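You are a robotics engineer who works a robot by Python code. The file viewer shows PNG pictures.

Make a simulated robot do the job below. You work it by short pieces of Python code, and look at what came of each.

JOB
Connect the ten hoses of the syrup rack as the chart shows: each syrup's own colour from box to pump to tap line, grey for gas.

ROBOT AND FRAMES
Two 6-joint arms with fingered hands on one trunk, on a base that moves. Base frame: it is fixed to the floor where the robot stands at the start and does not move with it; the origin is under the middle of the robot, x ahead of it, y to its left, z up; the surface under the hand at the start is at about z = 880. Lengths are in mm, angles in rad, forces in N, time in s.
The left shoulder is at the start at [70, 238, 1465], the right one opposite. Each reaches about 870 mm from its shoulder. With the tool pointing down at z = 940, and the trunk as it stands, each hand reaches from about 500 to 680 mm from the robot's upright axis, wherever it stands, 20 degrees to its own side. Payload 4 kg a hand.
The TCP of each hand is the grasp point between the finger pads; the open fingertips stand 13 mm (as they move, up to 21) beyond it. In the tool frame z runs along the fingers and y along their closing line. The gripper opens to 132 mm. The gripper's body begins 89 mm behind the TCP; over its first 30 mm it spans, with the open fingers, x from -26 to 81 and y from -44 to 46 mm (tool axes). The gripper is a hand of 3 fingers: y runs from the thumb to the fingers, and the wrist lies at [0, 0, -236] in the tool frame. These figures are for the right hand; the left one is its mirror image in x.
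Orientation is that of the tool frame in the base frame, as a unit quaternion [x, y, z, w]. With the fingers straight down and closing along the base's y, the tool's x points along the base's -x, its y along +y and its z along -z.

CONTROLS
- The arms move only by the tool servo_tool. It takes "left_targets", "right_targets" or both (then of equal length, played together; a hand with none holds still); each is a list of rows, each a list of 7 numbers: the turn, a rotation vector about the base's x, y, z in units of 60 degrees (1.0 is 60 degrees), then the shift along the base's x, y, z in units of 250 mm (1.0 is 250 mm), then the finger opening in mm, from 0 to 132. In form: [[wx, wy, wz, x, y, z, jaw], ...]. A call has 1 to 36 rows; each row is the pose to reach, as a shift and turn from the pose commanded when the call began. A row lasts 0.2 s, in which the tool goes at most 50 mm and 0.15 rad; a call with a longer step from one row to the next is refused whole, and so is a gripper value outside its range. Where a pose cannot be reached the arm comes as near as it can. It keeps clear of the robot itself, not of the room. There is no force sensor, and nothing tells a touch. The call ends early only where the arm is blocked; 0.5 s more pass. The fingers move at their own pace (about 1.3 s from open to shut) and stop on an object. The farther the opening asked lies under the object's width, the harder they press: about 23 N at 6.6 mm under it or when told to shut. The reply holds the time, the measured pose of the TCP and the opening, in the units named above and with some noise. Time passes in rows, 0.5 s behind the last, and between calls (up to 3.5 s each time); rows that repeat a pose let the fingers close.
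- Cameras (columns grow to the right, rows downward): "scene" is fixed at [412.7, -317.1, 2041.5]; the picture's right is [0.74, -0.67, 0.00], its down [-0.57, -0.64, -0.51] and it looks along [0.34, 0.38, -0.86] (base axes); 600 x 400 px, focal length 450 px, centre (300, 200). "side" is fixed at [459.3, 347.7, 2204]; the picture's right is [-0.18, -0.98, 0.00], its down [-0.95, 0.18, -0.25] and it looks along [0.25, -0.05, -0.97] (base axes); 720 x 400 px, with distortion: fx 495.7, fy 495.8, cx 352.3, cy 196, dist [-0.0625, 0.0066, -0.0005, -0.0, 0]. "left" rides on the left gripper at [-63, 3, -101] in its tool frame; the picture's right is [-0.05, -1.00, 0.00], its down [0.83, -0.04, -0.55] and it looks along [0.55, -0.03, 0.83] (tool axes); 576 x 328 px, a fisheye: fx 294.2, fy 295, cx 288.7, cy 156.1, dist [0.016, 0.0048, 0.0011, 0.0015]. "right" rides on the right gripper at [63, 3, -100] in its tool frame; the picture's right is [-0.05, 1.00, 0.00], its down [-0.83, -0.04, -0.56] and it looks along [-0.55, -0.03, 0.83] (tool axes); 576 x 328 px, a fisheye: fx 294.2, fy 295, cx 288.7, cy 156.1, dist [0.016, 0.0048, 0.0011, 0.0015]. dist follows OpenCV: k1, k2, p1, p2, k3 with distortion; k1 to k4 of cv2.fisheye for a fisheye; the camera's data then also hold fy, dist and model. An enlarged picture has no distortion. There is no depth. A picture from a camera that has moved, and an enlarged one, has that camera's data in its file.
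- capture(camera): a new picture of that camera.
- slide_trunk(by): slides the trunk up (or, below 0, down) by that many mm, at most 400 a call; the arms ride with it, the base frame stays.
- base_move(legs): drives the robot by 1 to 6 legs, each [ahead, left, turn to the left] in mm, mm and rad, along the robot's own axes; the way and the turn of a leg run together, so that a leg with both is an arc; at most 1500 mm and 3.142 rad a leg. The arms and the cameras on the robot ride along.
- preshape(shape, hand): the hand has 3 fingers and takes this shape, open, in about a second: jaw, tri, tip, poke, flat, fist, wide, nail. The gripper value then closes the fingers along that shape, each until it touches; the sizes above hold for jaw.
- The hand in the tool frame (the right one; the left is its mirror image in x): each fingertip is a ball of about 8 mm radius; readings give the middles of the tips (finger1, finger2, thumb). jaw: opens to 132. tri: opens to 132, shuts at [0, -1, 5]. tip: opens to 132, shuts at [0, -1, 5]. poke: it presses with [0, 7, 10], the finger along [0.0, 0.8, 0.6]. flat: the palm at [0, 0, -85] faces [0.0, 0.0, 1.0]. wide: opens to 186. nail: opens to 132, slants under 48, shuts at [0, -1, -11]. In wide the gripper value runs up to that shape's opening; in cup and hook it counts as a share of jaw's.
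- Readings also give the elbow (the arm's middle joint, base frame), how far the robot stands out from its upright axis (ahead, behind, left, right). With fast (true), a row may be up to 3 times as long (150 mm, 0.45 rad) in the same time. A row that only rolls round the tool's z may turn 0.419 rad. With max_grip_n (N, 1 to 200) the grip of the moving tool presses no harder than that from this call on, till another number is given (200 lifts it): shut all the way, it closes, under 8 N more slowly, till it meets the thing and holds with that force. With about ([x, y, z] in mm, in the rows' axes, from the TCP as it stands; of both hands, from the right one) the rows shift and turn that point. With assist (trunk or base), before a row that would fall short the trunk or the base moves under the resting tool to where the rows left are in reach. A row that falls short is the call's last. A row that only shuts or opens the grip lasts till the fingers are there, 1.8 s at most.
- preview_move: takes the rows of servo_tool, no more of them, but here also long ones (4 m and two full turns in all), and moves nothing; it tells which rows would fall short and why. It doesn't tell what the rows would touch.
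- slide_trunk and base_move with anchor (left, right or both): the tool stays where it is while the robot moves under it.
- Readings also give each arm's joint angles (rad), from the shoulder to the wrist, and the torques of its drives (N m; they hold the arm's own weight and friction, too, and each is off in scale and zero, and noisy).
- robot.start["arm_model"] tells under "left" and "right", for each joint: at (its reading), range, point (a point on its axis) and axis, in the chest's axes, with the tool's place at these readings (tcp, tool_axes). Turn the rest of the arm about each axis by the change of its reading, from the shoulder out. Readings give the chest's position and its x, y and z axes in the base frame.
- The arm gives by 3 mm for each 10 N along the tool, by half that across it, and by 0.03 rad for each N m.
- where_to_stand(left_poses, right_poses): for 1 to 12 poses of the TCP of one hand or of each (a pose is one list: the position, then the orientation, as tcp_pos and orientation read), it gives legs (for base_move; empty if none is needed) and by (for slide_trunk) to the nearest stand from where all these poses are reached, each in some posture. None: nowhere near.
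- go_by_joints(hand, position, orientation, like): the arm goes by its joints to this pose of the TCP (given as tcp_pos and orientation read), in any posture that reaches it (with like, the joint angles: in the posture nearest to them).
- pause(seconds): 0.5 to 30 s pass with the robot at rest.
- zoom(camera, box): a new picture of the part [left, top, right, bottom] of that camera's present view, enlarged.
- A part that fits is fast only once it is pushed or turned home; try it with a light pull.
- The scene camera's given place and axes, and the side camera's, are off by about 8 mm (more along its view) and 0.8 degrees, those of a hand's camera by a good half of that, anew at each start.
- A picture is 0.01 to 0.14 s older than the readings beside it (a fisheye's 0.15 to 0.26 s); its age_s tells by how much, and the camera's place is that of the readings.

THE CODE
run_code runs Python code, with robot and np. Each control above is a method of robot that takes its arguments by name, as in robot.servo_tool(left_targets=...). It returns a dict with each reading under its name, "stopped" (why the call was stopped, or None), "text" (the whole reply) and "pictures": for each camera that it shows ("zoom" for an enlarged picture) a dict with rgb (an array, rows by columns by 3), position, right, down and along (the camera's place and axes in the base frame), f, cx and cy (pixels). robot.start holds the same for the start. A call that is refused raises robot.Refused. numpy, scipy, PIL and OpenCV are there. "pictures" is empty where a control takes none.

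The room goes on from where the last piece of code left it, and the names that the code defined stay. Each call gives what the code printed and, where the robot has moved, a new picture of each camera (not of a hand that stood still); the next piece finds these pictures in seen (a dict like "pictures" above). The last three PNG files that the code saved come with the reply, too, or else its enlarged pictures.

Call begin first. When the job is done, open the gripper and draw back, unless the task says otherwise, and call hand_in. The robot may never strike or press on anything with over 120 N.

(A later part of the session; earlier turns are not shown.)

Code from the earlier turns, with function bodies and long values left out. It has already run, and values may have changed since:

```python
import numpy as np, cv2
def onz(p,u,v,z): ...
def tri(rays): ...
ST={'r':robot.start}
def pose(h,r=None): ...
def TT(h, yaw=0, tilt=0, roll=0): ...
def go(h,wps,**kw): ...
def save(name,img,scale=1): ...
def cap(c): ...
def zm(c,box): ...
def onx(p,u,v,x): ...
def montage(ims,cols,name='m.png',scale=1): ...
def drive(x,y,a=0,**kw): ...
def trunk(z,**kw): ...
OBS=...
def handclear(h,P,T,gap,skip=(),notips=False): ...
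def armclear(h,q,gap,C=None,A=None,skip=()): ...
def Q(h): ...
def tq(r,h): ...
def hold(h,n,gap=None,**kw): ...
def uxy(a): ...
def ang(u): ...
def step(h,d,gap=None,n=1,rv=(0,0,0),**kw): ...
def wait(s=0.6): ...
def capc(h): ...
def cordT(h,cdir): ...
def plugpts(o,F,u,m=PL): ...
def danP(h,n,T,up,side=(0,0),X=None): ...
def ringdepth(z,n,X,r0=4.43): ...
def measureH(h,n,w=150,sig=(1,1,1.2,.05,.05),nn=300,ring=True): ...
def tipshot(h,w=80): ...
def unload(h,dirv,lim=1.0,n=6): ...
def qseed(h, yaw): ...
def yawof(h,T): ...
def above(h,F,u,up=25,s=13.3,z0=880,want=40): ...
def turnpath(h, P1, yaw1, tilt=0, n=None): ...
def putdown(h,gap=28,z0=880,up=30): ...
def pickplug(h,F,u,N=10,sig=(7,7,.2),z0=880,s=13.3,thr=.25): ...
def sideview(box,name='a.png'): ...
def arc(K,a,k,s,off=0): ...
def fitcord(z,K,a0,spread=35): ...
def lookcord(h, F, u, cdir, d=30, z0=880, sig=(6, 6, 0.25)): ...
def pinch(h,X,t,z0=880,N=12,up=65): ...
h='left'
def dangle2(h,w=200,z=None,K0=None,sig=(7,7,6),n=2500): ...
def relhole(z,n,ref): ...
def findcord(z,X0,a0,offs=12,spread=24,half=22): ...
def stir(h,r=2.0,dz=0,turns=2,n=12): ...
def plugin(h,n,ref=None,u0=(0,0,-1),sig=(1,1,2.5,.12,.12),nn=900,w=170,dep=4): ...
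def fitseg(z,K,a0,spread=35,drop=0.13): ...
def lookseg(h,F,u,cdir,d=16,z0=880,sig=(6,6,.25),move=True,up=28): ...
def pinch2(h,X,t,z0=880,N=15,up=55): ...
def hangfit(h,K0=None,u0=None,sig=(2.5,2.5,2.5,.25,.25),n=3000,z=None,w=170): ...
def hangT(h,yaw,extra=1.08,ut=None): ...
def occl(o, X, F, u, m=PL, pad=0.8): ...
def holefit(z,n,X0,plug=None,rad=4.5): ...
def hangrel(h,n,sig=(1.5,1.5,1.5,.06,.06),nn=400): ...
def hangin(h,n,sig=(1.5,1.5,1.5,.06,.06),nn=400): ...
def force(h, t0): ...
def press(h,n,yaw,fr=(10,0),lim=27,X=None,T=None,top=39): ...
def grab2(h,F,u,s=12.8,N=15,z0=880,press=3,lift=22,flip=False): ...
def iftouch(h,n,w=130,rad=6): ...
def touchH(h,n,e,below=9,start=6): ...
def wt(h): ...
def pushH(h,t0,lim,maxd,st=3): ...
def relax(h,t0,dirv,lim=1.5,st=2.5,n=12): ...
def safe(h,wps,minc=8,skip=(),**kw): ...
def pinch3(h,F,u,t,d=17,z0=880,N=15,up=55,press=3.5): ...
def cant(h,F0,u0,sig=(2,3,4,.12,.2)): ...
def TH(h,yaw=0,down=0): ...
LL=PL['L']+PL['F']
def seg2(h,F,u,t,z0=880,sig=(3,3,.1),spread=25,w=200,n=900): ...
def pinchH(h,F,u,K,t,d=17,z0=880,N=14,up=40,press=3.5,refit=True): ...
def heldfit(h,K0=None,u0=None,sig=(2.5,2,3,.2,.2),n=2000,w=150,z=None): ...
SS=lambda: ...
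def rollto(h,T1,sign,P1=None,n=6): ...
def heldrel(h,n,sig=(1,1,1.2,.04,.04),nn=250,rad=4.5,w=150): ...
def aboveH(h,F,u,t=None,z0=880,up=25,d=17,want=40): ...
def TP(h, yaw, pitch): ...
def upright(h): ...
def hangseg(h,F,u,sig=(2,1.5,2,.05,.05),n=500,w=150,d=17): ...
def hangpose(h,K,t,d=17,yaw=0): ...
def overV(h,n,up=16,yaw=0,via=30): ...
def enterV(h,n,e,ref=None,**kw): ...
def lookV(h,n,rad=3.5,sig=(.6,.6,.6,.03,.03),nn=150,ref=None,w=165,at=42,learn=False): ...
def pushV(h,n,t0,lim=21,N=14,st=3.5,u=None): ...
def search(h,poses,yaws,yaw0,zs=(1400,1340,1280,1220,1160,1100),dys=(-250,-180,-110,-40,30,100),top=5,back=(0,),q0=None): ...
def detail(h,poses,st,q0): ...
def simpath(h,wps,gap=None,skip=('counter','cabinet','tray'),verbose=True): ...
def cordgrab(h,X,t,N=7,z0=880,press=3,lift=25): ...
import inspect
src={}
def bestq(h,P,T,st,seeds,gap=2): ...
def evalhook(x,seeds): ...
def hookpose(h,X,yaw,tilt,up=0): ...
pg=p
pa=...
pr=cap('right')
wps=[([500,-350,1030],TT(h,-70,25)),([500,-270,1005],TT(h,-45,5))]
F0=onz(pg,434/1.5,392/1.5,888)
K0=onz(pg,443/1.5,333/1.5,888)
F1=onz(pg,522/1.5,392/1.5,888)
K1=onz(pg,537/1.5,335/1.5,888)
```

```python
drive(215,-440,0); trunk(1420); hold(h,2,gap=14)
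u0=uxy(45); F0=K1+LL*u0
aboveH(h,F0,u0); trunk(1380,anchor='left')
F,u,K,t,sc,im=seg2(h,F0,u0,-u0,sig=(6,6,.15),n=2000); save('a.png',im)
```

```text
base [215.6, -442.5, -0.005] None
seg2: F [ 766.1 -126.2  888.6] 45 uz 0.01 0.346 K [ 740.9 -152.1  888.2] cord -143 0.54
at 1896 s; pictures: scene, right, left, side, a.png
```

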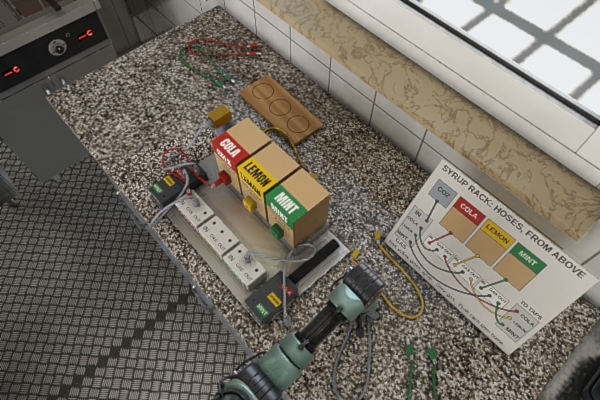

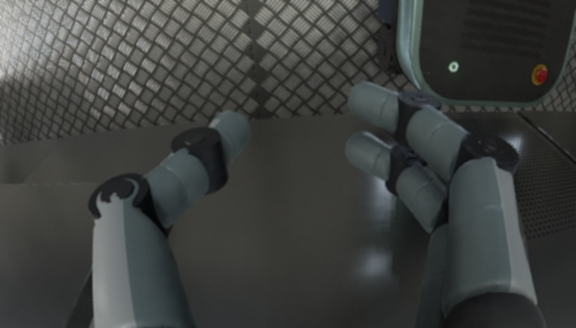

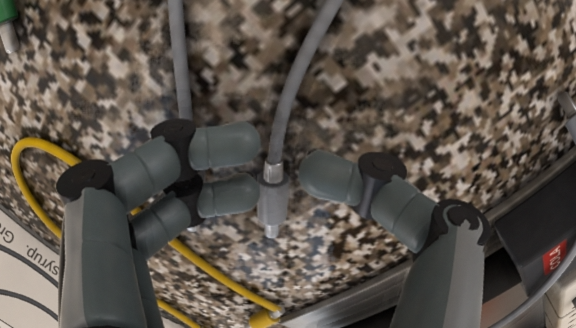

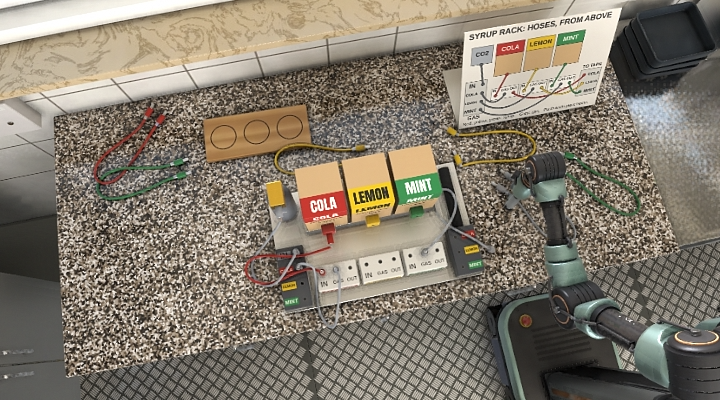

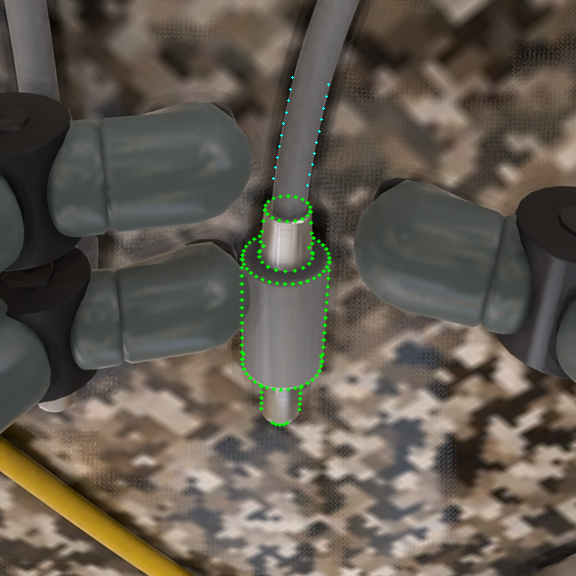

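```python
pinchH(h,F,u,K,t); tip,uu,s,im,z=heldfit(h,[17,-4,-11],[1,0,0]); save('a.png',im); print(pose(h)[0])
```

```text
seg2: F [ 767.6 -125.5  888.9] 45 uz 0.01 0.386 K [ 742.4 -151.3  888.4] cord -143 0.38
fix [  0.8   1.  -10. ]
[[-12.0, 3.8, -11.4], [12.1, 5.2, -11.0], [0.4, -11.6, -12.3]]
hang K [17.6 -2.7 -6. ] u tool [0.937, -0.18, 0.298] tip [ 776.4 -112.6  905. ] lean [39.9 45.1] 0.098
[ 730.6 -162.1  914.3]
at 1903 s; pictures: scene, left, side, a.png
```

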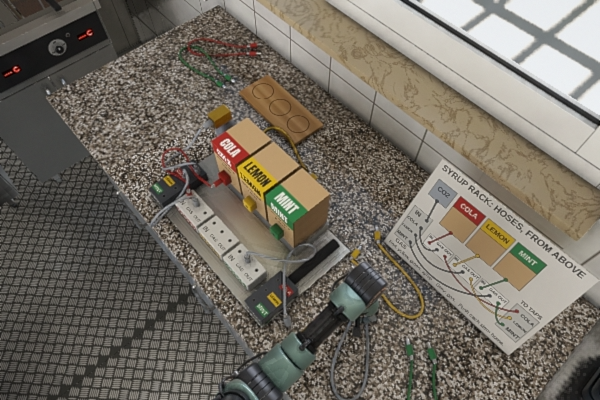

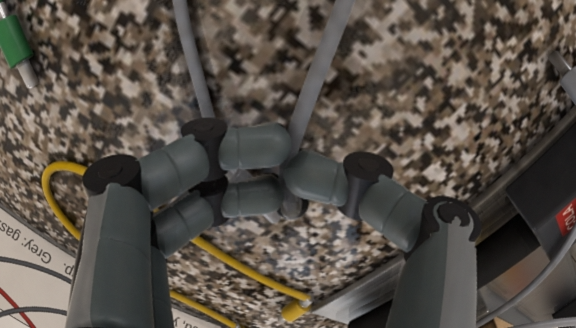

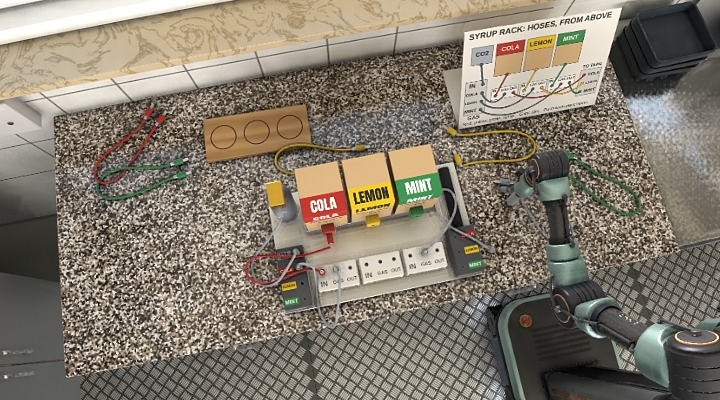

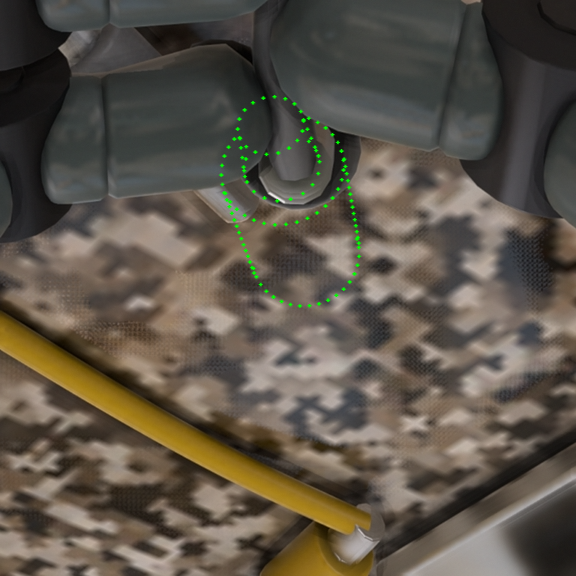

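```python
trunk(1490); y=-165
wps=[([725,y,1050],TP(h,70,20)),([715,y,1140],TP(h,90,50))]
print(simpath(h,wps)); safe(h,wps,step=25); a=cap('left')['rgb']
drive(0,-440,0,anchor='left')
wps=[([680,y,1330],TP(h,90,70)),([600,y,1540],TP(h,90,88))]
print(simpath(h,wps)); safe(h,wps,step=30); b=cap('left')['rgb']
montage([a,b],2,'c.png')
```

```text
simpath margin 0.18 jump 0.07 clear (143.8, 'loops', [-0.0, -45.0, -38.0]) end [-0.25, 0.3, 0.0, 2.28, 0.14, -1.15, 0.22]
(np.float64(0.1751257071403869), 143.8)
base [6.8, -438.0, -0.011] None
simpath margin 0.13 jump 0.06 clear (223.0, 'loops', [-0.0, -45.0, -38.0]) end [0.57, 0.38, 0.0, 2.38, 0.2, -1.39, 0.28]
(np.float64(0.1307120205620267), 223.0)
at 1920 s; pictures: scene, right, left, side, c.png
```

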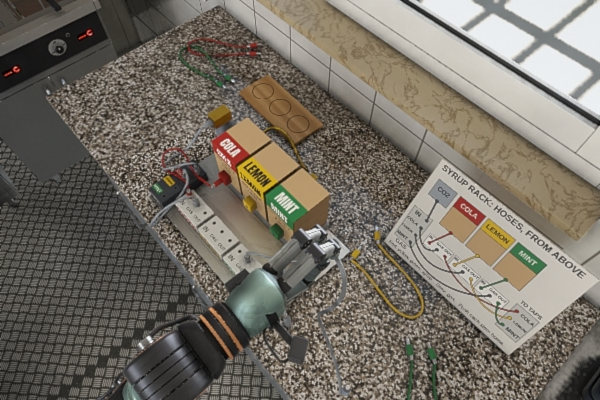

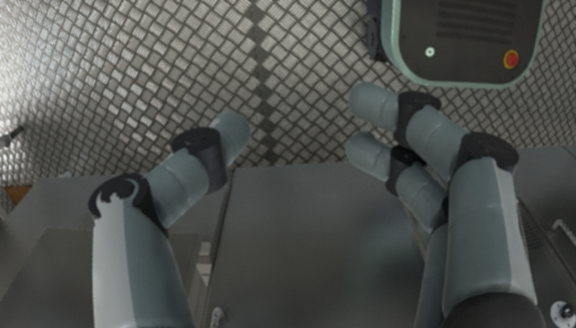

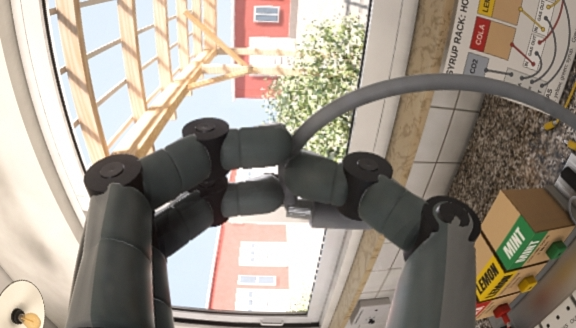

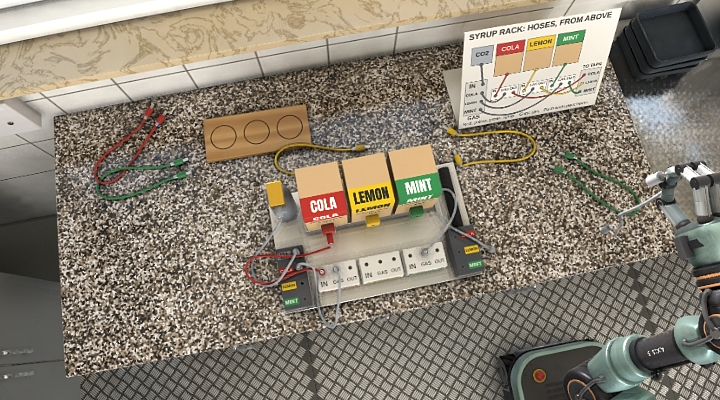

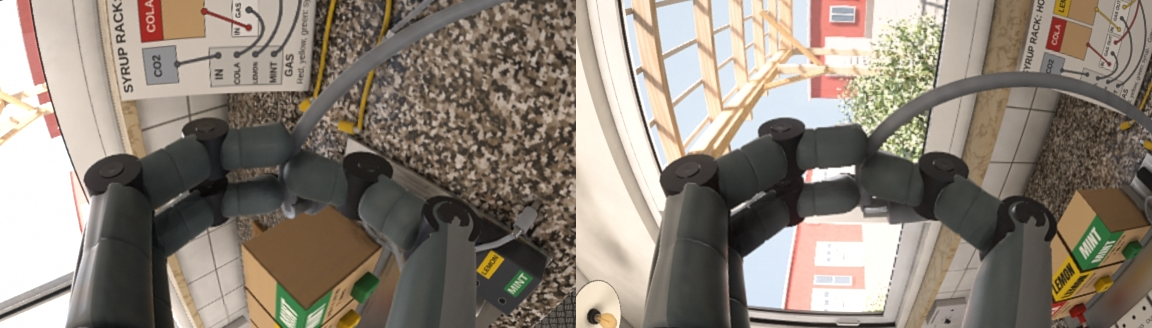

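```python
go(h,rollto(h,TH(h),-1,[600,y,1560],n=4),step=30); wait(1)
tip,uu,s,im,z=heldfit(h,[18,-3,-11],[1,0,0]); save('a.png',im)
drive(-130,-400,0); drive(-130,0,0); drive(-235,148,0); print(pose(h)[0])
```

```text
hang K [17.8 -6.3 -9. ] u tool [0.999, 0.02, -0.037] tip [ 588.8 -167.2 1488.6] lean [-1.9  1.2] 0.438
base [-126.6, -400.7, -0.014] None
base [-129.4, 2.2, -0.013] None
base [-233.7, 148.7, -0.012] None
[ 356.   425.  1561.2]
at 1943 s; pictures: scene, right, left, side, a.png
```

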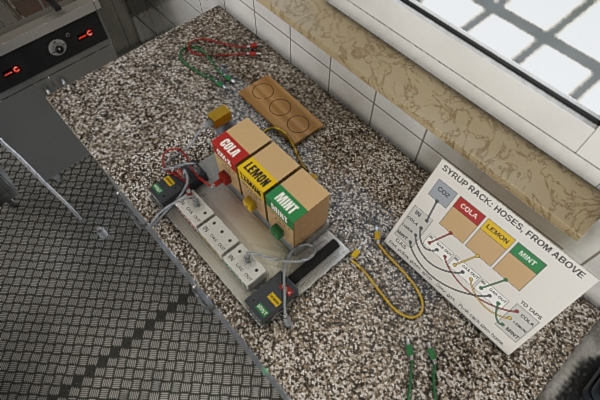

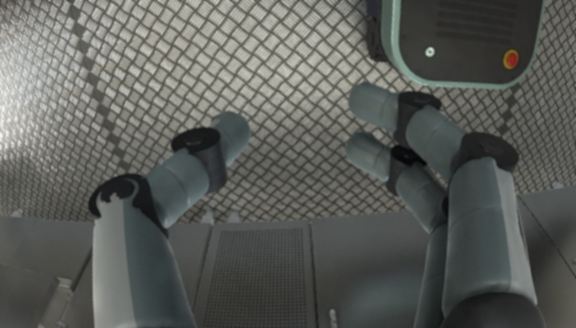

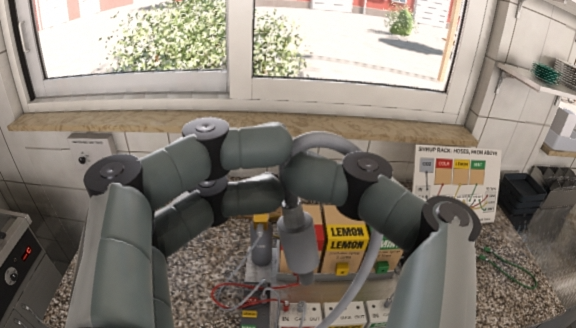

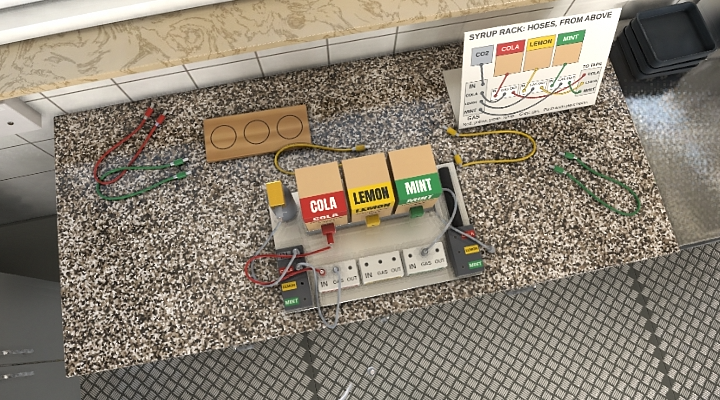

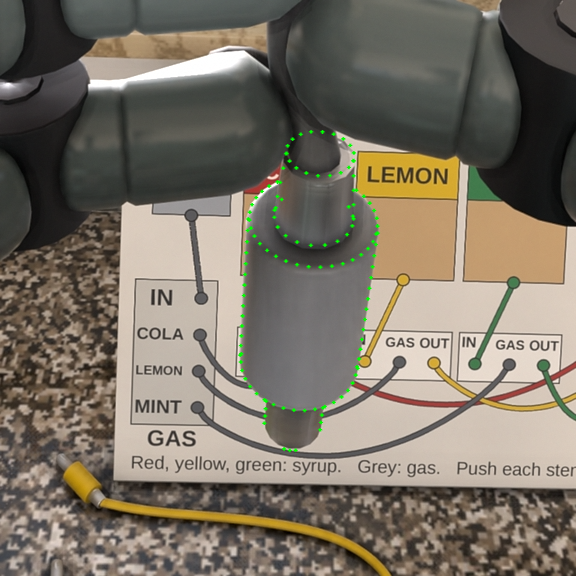

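```python
trunk(1160); P,T=pose(h); go(h,[([P[0],448,1100],TH(h))],step=25); wait(.5)
drive(-25,148,0); hold(h,4,gap=0,max_grip_n=23); wait(1); print(pose(h)[0])
tip,uu,s,im,z=heldfit(h); save('a.png',im); save('c.png',cap('left')['rgb'],2)
```

```text
base [-21.9, 149.6, -0.013] None
[ 564.7  450.7 1098.6]
hang K [ 16.5  -7.3 -10.6] u tool [0.941, -0.321, -0.111] tip [ 547.2  427.3 1031.3] lean [ -6.  -18.7] 0.357
at 1965 s; pictures: scene, right, left, side, a.png, c.png
```

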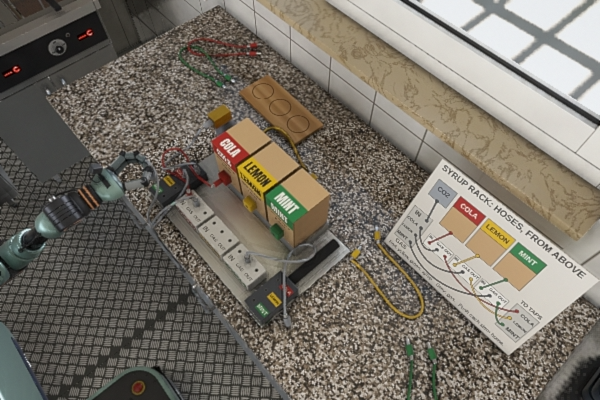

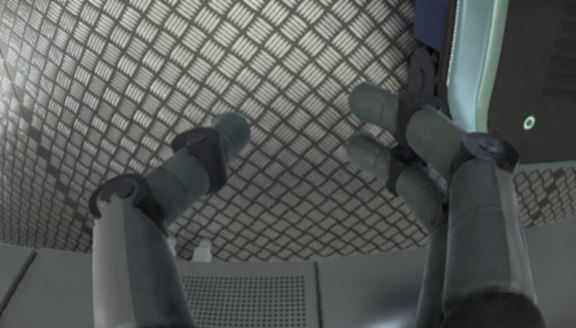

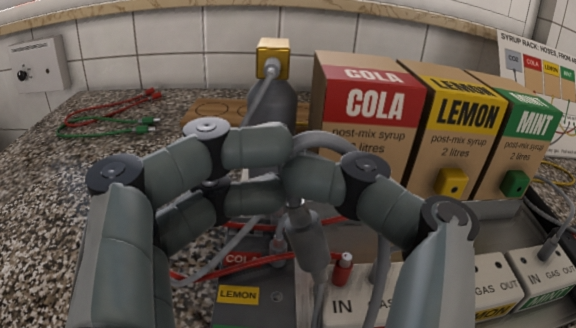

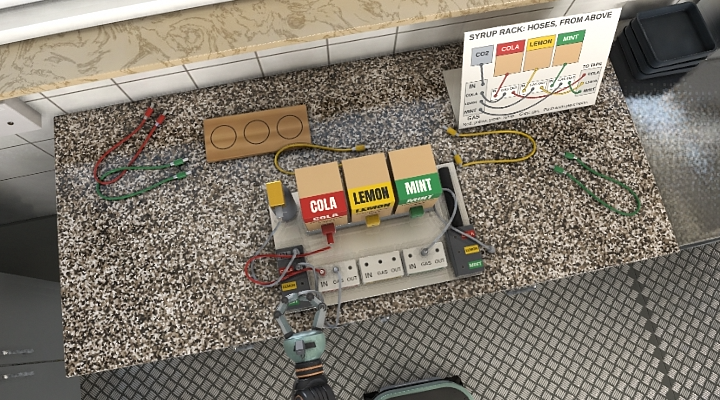

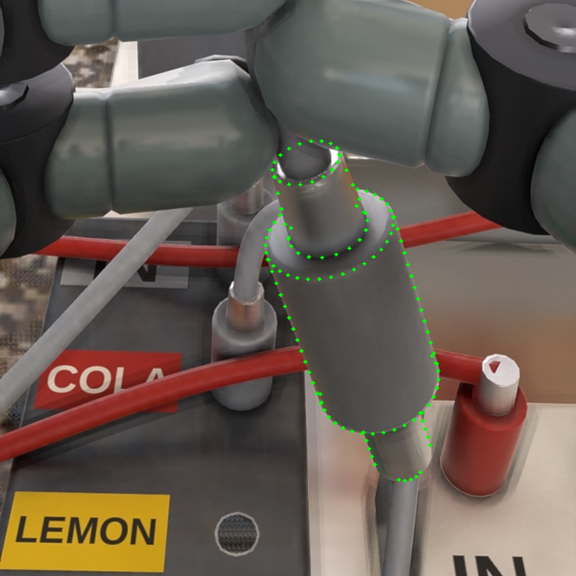

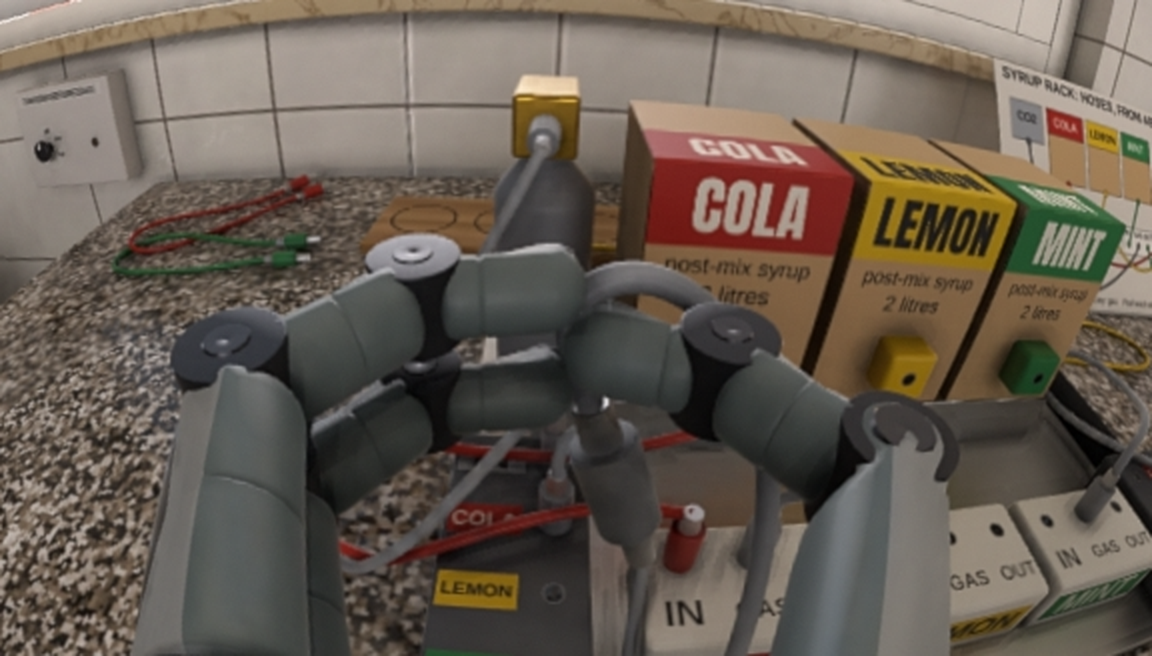

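```python
LOOPS={k:OBS.pop(k) for k in ('loops','loopsL') if k in OBS}
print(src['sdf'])
upright(h); wait(1); tip,uu,s,im0,z=heldfit(h,sig=(1.5,1.5,2,.2,.2))
e,w,u,s,im=overV(h,'gL',up=18); montage([im0,im],2,'a.png')
```

```text
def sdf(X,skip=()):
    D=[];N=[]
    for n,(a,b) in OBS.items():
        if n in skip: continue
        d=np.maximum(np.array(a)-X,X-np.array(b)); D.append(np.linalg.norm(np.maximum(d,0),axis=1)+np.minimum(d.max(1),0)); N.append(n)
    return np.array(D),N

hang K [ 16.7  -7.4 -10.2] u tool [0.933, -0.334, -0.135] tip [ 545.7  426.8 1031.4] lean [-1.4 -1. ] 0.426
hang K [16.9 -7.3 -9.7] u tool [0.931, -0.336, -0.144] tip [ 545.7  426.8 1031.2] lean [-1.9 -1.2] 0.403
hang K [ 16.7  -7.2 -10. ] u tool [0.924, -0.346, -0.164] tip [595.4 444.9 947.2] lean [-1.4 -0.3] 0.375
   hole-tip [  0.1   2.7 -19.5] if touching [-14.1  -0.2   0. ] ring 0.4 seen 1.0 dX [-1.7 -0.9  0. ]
at 1972 s; pictures: scene, left, side, a.png
```

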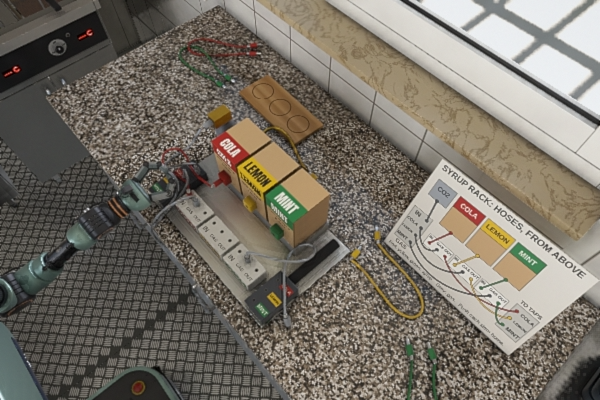

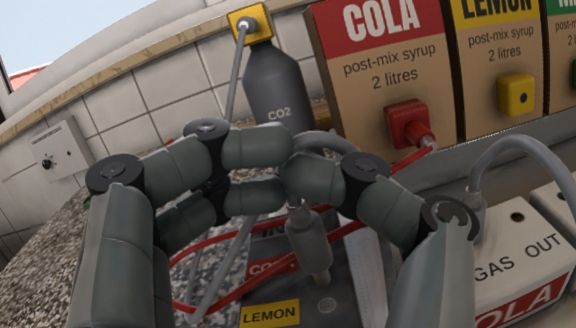

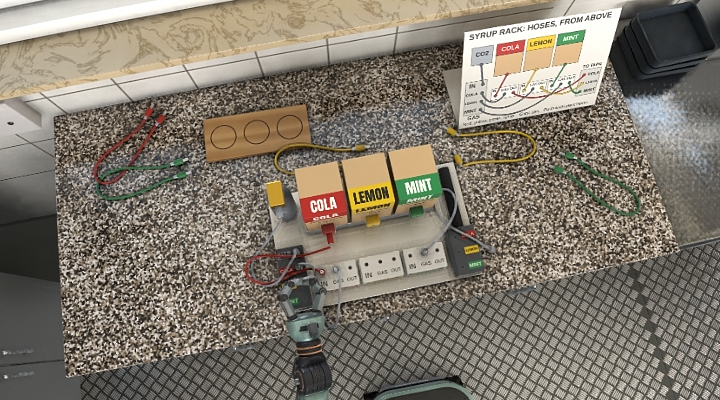

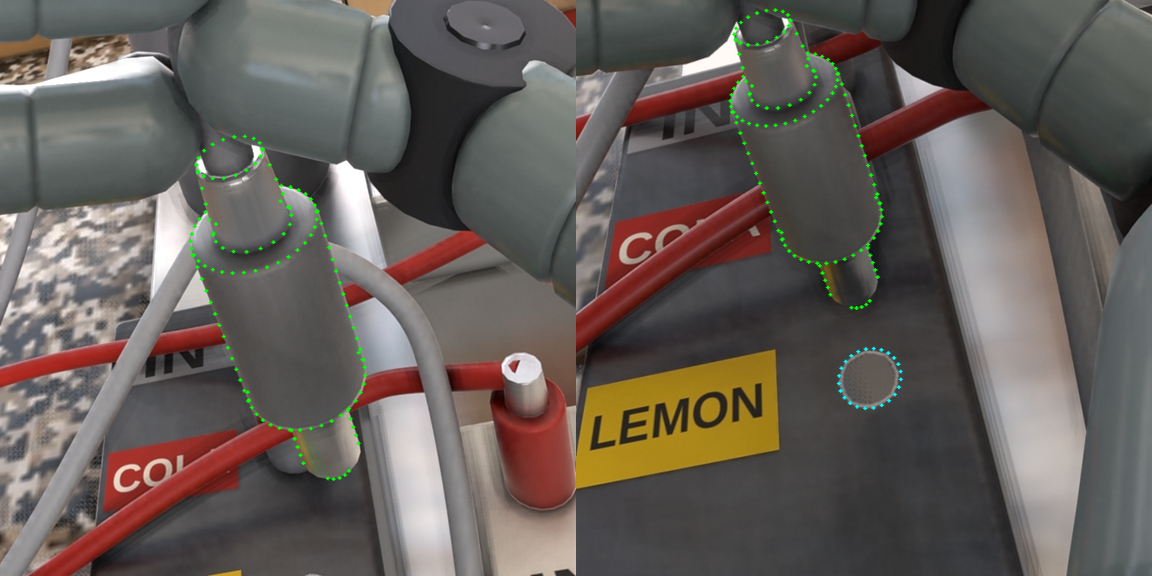

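```python
n='gL'; P,T=pose(h); print(handclear(h,P-[0,0,42],T,2,('gas',)))
step(h,[e[0],e[1],-7],n=3)
e,w,u,s,im0=lookV(h,n,ref='gM',learn=True)
step(h,e+[0,0,3],n=3)
e,w,u,s,im=lookV(h,n,ref='gM'); montage([im0,im],2,'a.png')
```

```text
(9.3, 'pumps', [-0.0, -46.0, -38.0])
hang K [ 16.8  -7.2 -10.2] u tool [0.925, -0.346, -0.156] tip [596.7 449.8 941.5] lean [-0.8 -0.3] 0.391
   offset [39.63, 0.32, -0.07] 0.19
   hole-tip [ -0.8  -1.5 -13.8] if touching [-11.2  -3.2   0. ] ring 0.38 seen 1.0 dX [-1.3 -0.3  0. ]
hang K [ 16.6  -7.3 -10.3] u tool [0.926, -0.345, -0.153] tip [596.7 448.1 931.8] lean [-0.7 -0.2] 0.401
   hole-tip [ 0.   0.2 -4.1] if touching [-3.4 -0.4  0. ] ring 0.36 seen -1 dX [-0.4 -0.2  0. ]
at 1976 s; pictures: scene, left, side, a.png
```

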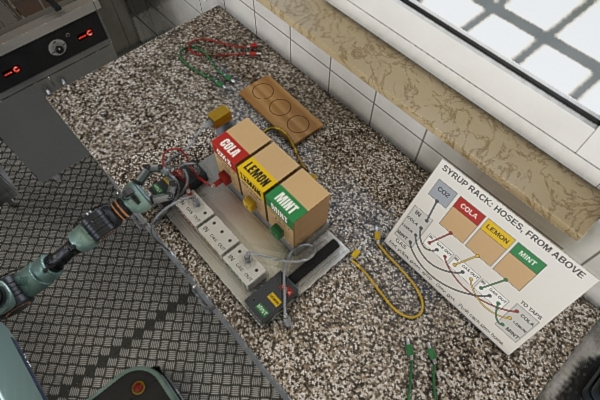

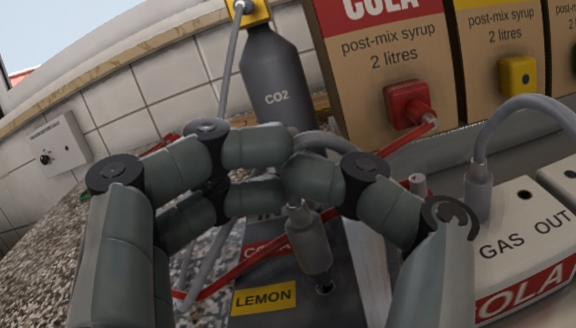

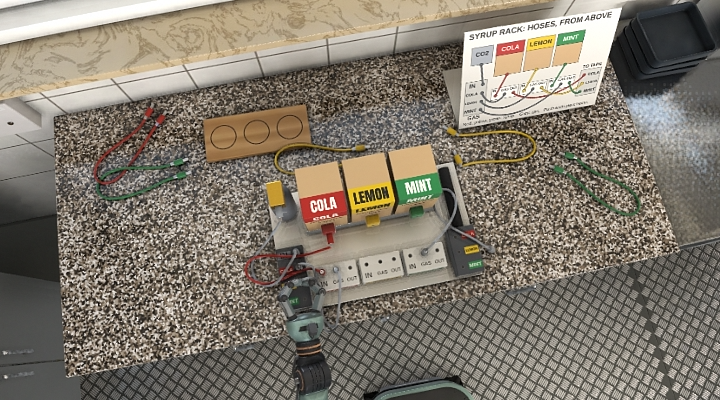

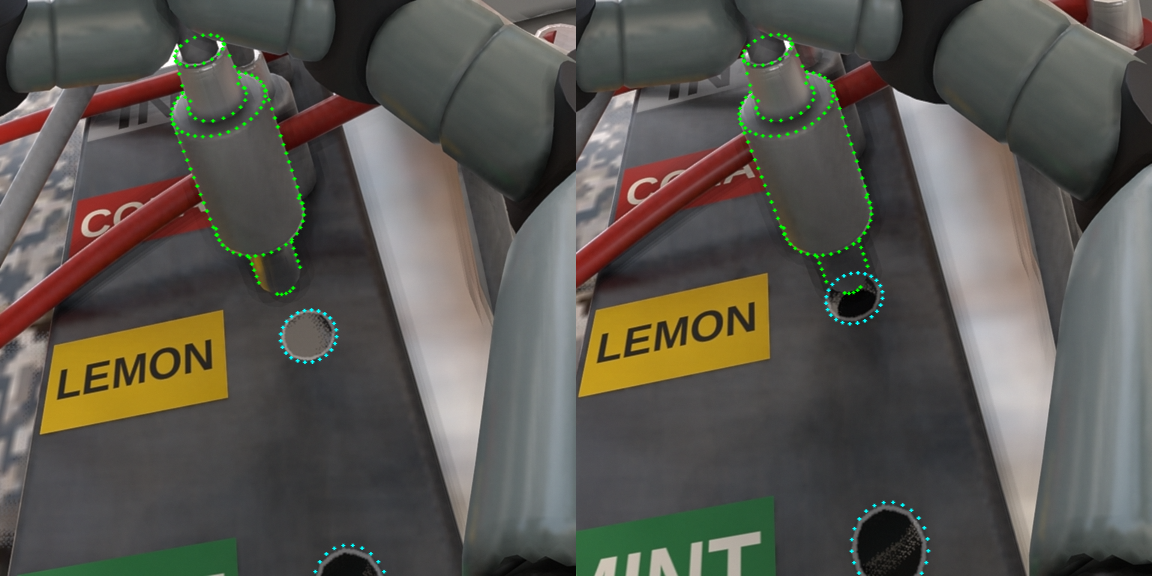

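```python
t0=tq(ST['r'],h); step(h,[e[0],e[1],-3.5],n=3)
ims,d,res=pushV(h,n,t0,u=u,lim=19); montage(ims[-6:],3,'a.png',.8)
```

```text
depth 2.6 force [ 2.6 -0.2  0.4] lean [-1.1 -0.2] K [ 16.2  -7.4 -10.7] 0.395
   depth 3.7 force [-0.6 -0.1  3.9] lean [-0.5  0.8] K [ 15.7  -6.9 -10.1] 0.371
   depth 7.5 force [ 3.1 -0.3  3. ] lean [-1.5 -0.2] K [ 15.7  -7.  -10.2] 0.39
   depth 8.2 force [ 3.8 -0.8  5.5] lean [0.2 0.1] K [ 15.4  -6.8 -10. ] 0.343
   depth 9.7 force [ 7.9 -1.5  8.4] lean [0.8 1.1] K [14.2 -6.  -9.7] 0.335
   depth 10.3 force [ 2.8  1.  10.8] lean [1.1 1.2] K [13.4 -6.  -9.8] 0.334
   depth 15.5 force [ 2.7 -0.1  4.3] lean [-0.1  0.1] K [ 14.3  -6.8 -11. ] 0.279
   depth 16.6 force [ 3.1 -0.5  7.4] lean [-0.3  0.2] K [ 13.8  -6.6 -10.5] 0.285
   depth 15.3 force [ 3.6  0.6 12.3] lean [-0.2  0.7] K [ 13.2  -5.8 -10.4] 0.262
   depth 17.5 force [ 2.   2.7 15.5] lean [-0.2  0.8] K [12.5 -5.3 -9.7] 0.258
   depth 15.1 force [ 4.2  2.9 19.5] lean [-0.  1.] K [11.9 -4.8 -8.9] 0.247
full force
at 2001 s; pictures: scene, left, side, a.png
```

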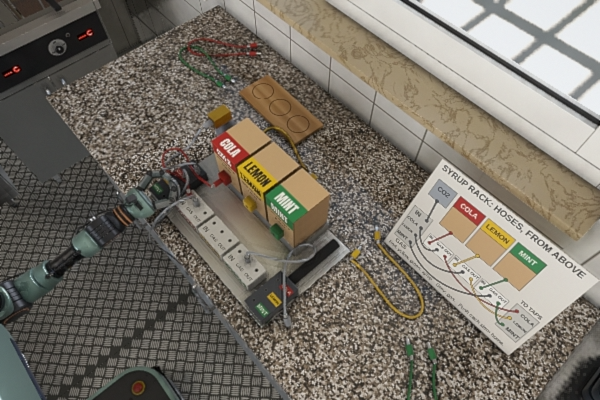

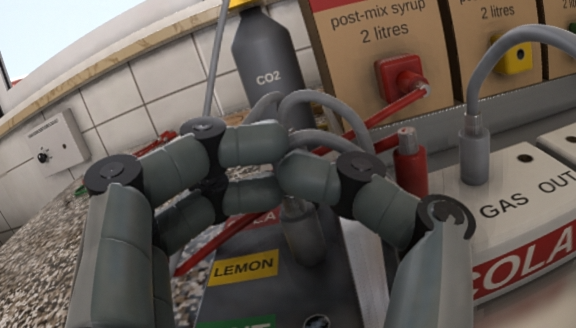

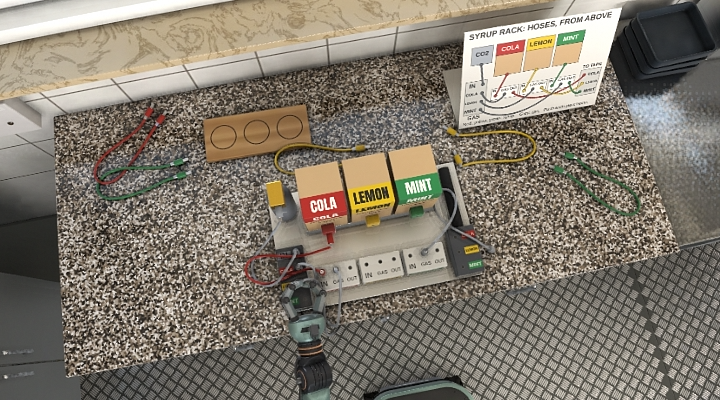

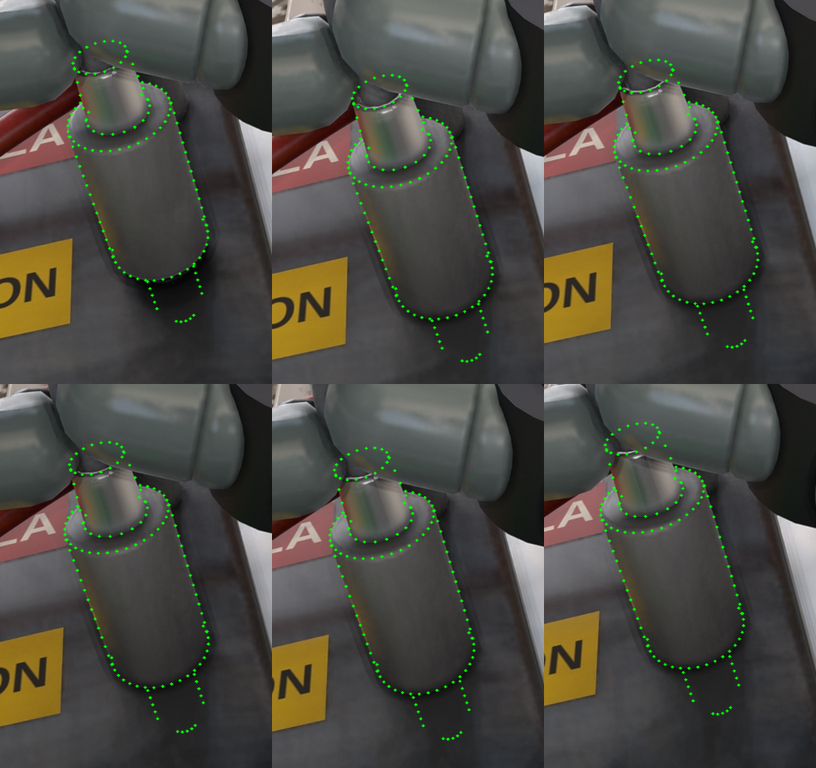

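```python
relax(h,t0,[0,0,1]); hold(h,3,gap=24); wait(.5); a=cap('left')['rgb']
P,T=pose(h); go(h,[(P-50*T[:,2]+[0,0,3],T)],step=10); b=cap('left')['rgb']
P,T=pose(h); go(h,[(P+[-30,0,40],TH(h))],step=15); drive(-120,148,0); wait(.5)
c=cap('left')['rgb']; montage([a,b,c],2,'c.png'); z=sideview([230,220,400,340]); print(pose(h)[0])
```

```text
relaxed [ 2.3 -2.   0.5]
base [-129.4, 150.7, -0.006] None
[ 423.1  448.8 1017.9]
at 2014 s; pictures: scene, right, left, side, c.png, a.png
```

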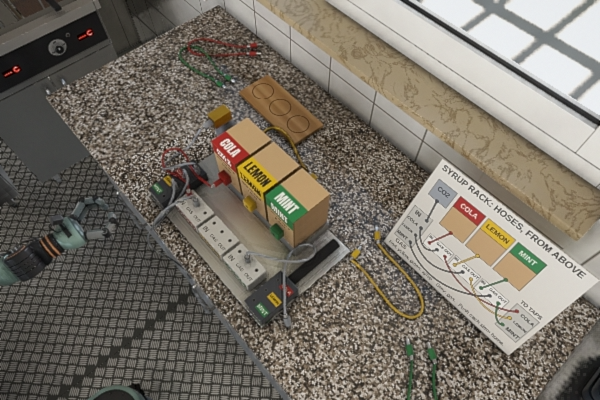

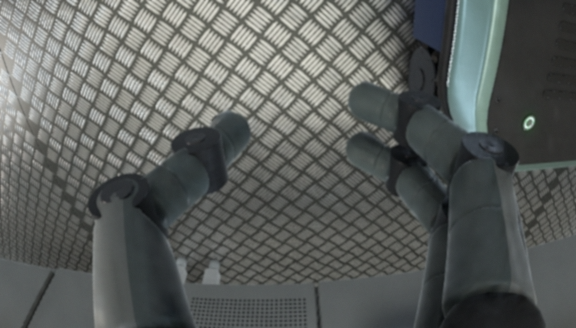

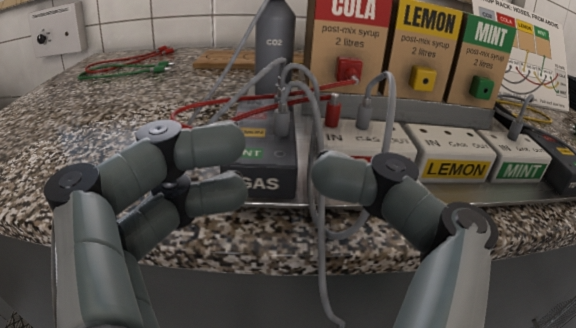

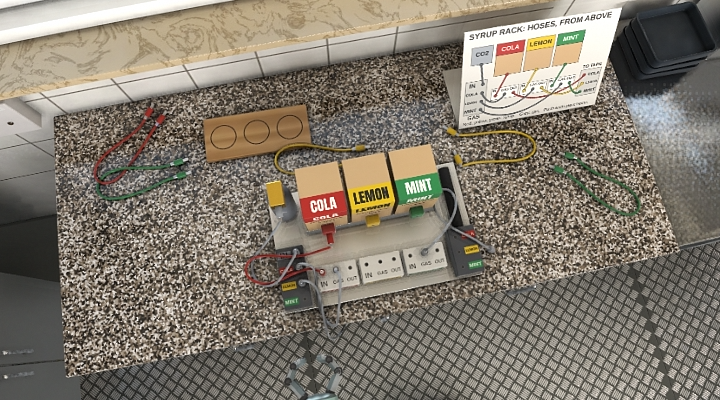

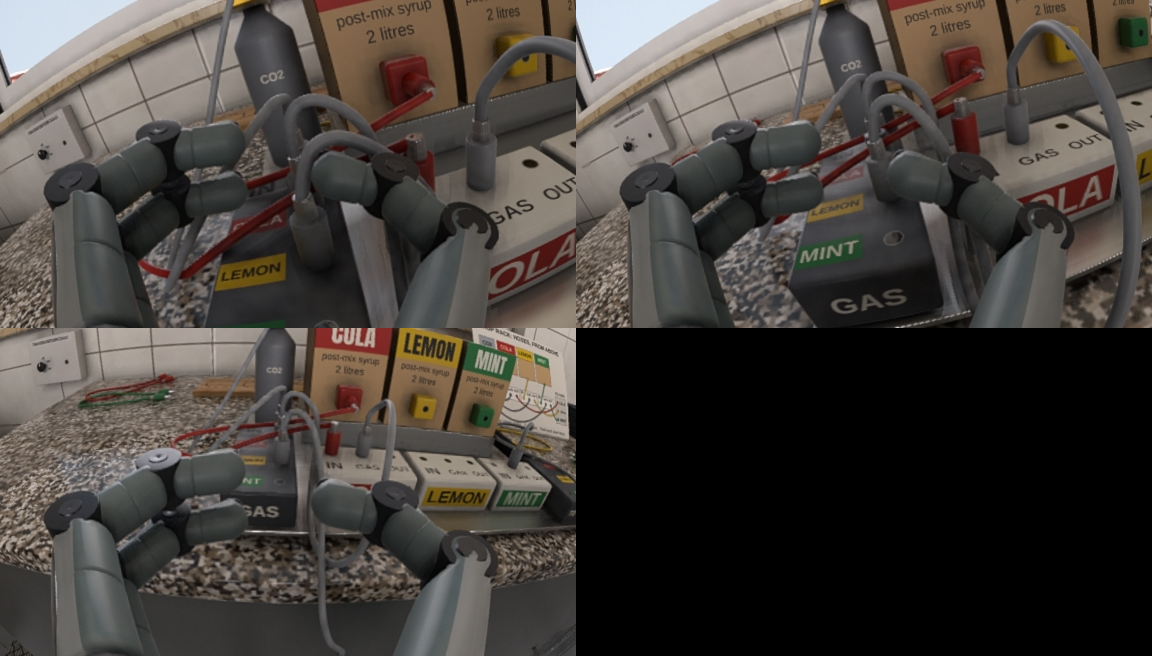

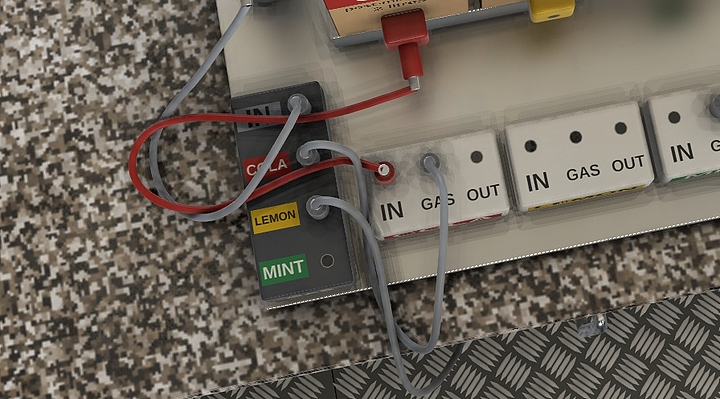

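```python
drive(-235,90,0); trunk(1000); P,T=pose(h); print(P)
wps=[([400,385,720],TH(h))]; print(simpath(h,wps,skip=())); safe(h,wps,step=25); wait(.6); p1=capc(h); save('a.png',p1['rgb'],2)
```

```text
base [-229.4, 85.4, -0.012] None
[317.6 388.2 854. ]
simpath margin 0.11 jump 0.13 clear (42.5, 'handles', [-0.0, -20.0, 4.0]) end [-0.06, 0.25, 0.0, 1.83, -0.11, -0.21, 1.93]
(np.float64(0.10602800647450969), 42.5)
at 2021 s; pictures: scene, right, left, side, a.png
```

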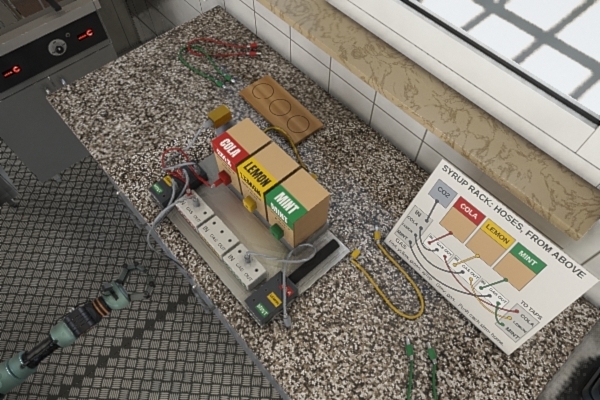

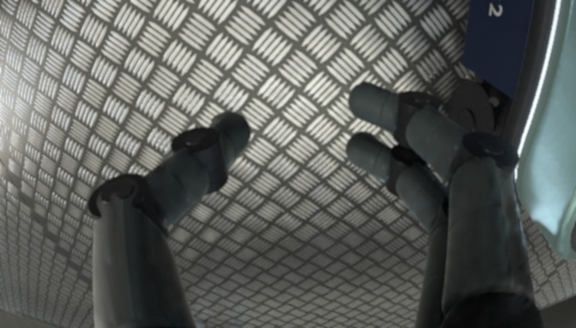

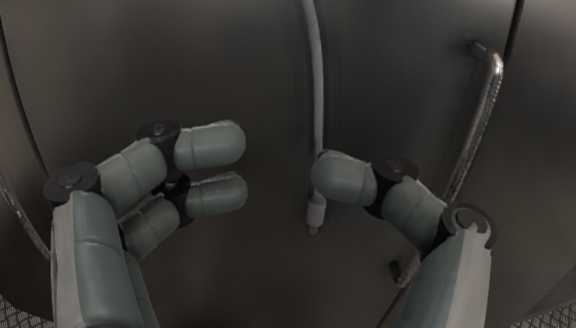

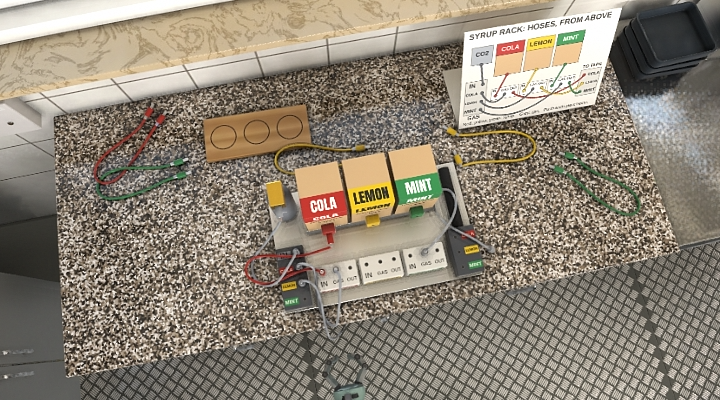

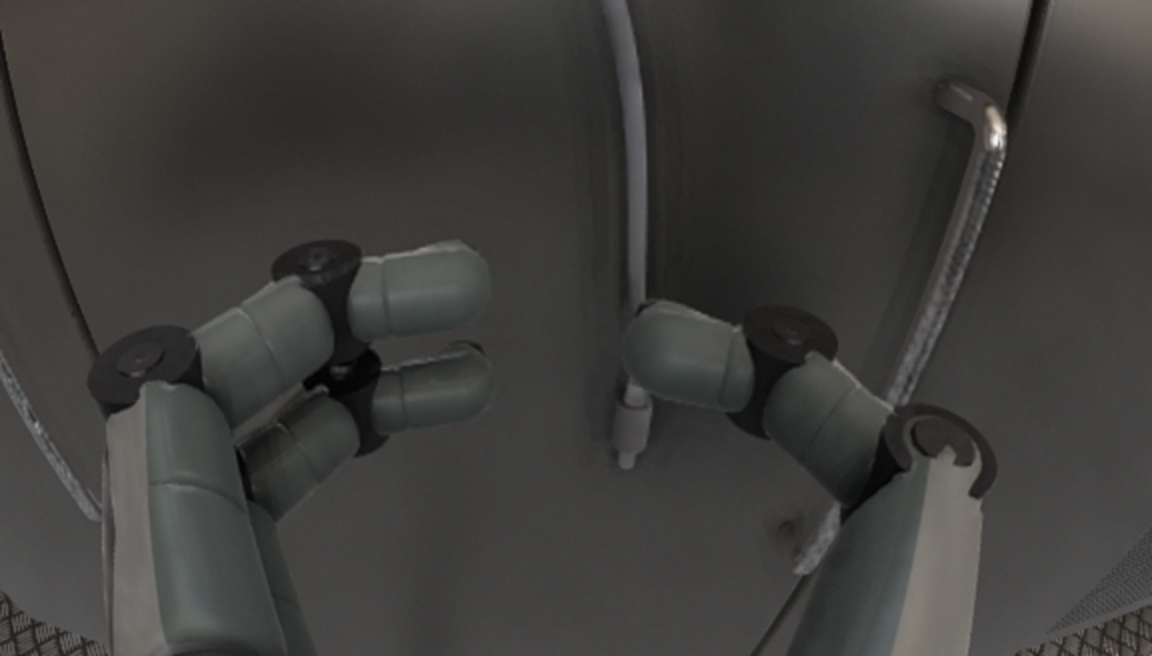

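```python
print([l for l in ST['r']['text'].split('\n') if 'trunk' in l]); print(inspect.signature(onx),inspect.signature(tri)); print(src['tri'])
print(onx(p1,313,234,495),onx(p1,317,192,495))
trunk(950); P,T=pose(h); go(h,[([440,355,670],TH(h))],step=15); wait(.6); p2=capc(h); save('a.png',p2['rgb'],2); print(np.round(Q(h),2))
```

```text
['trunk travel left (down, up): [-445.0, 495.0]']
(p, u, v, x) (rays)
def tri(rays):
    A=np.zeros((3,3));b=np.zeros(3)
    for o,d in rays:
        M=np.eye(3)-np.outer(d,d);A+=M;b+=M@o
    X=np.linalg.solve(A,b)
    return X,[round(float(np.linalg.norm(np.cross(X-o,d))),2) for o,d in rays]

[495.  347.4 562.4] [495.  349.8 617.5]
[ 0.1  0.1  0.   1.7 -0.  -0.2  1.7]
at 2024 s; pictures: scene, right, left, side, a.png
```

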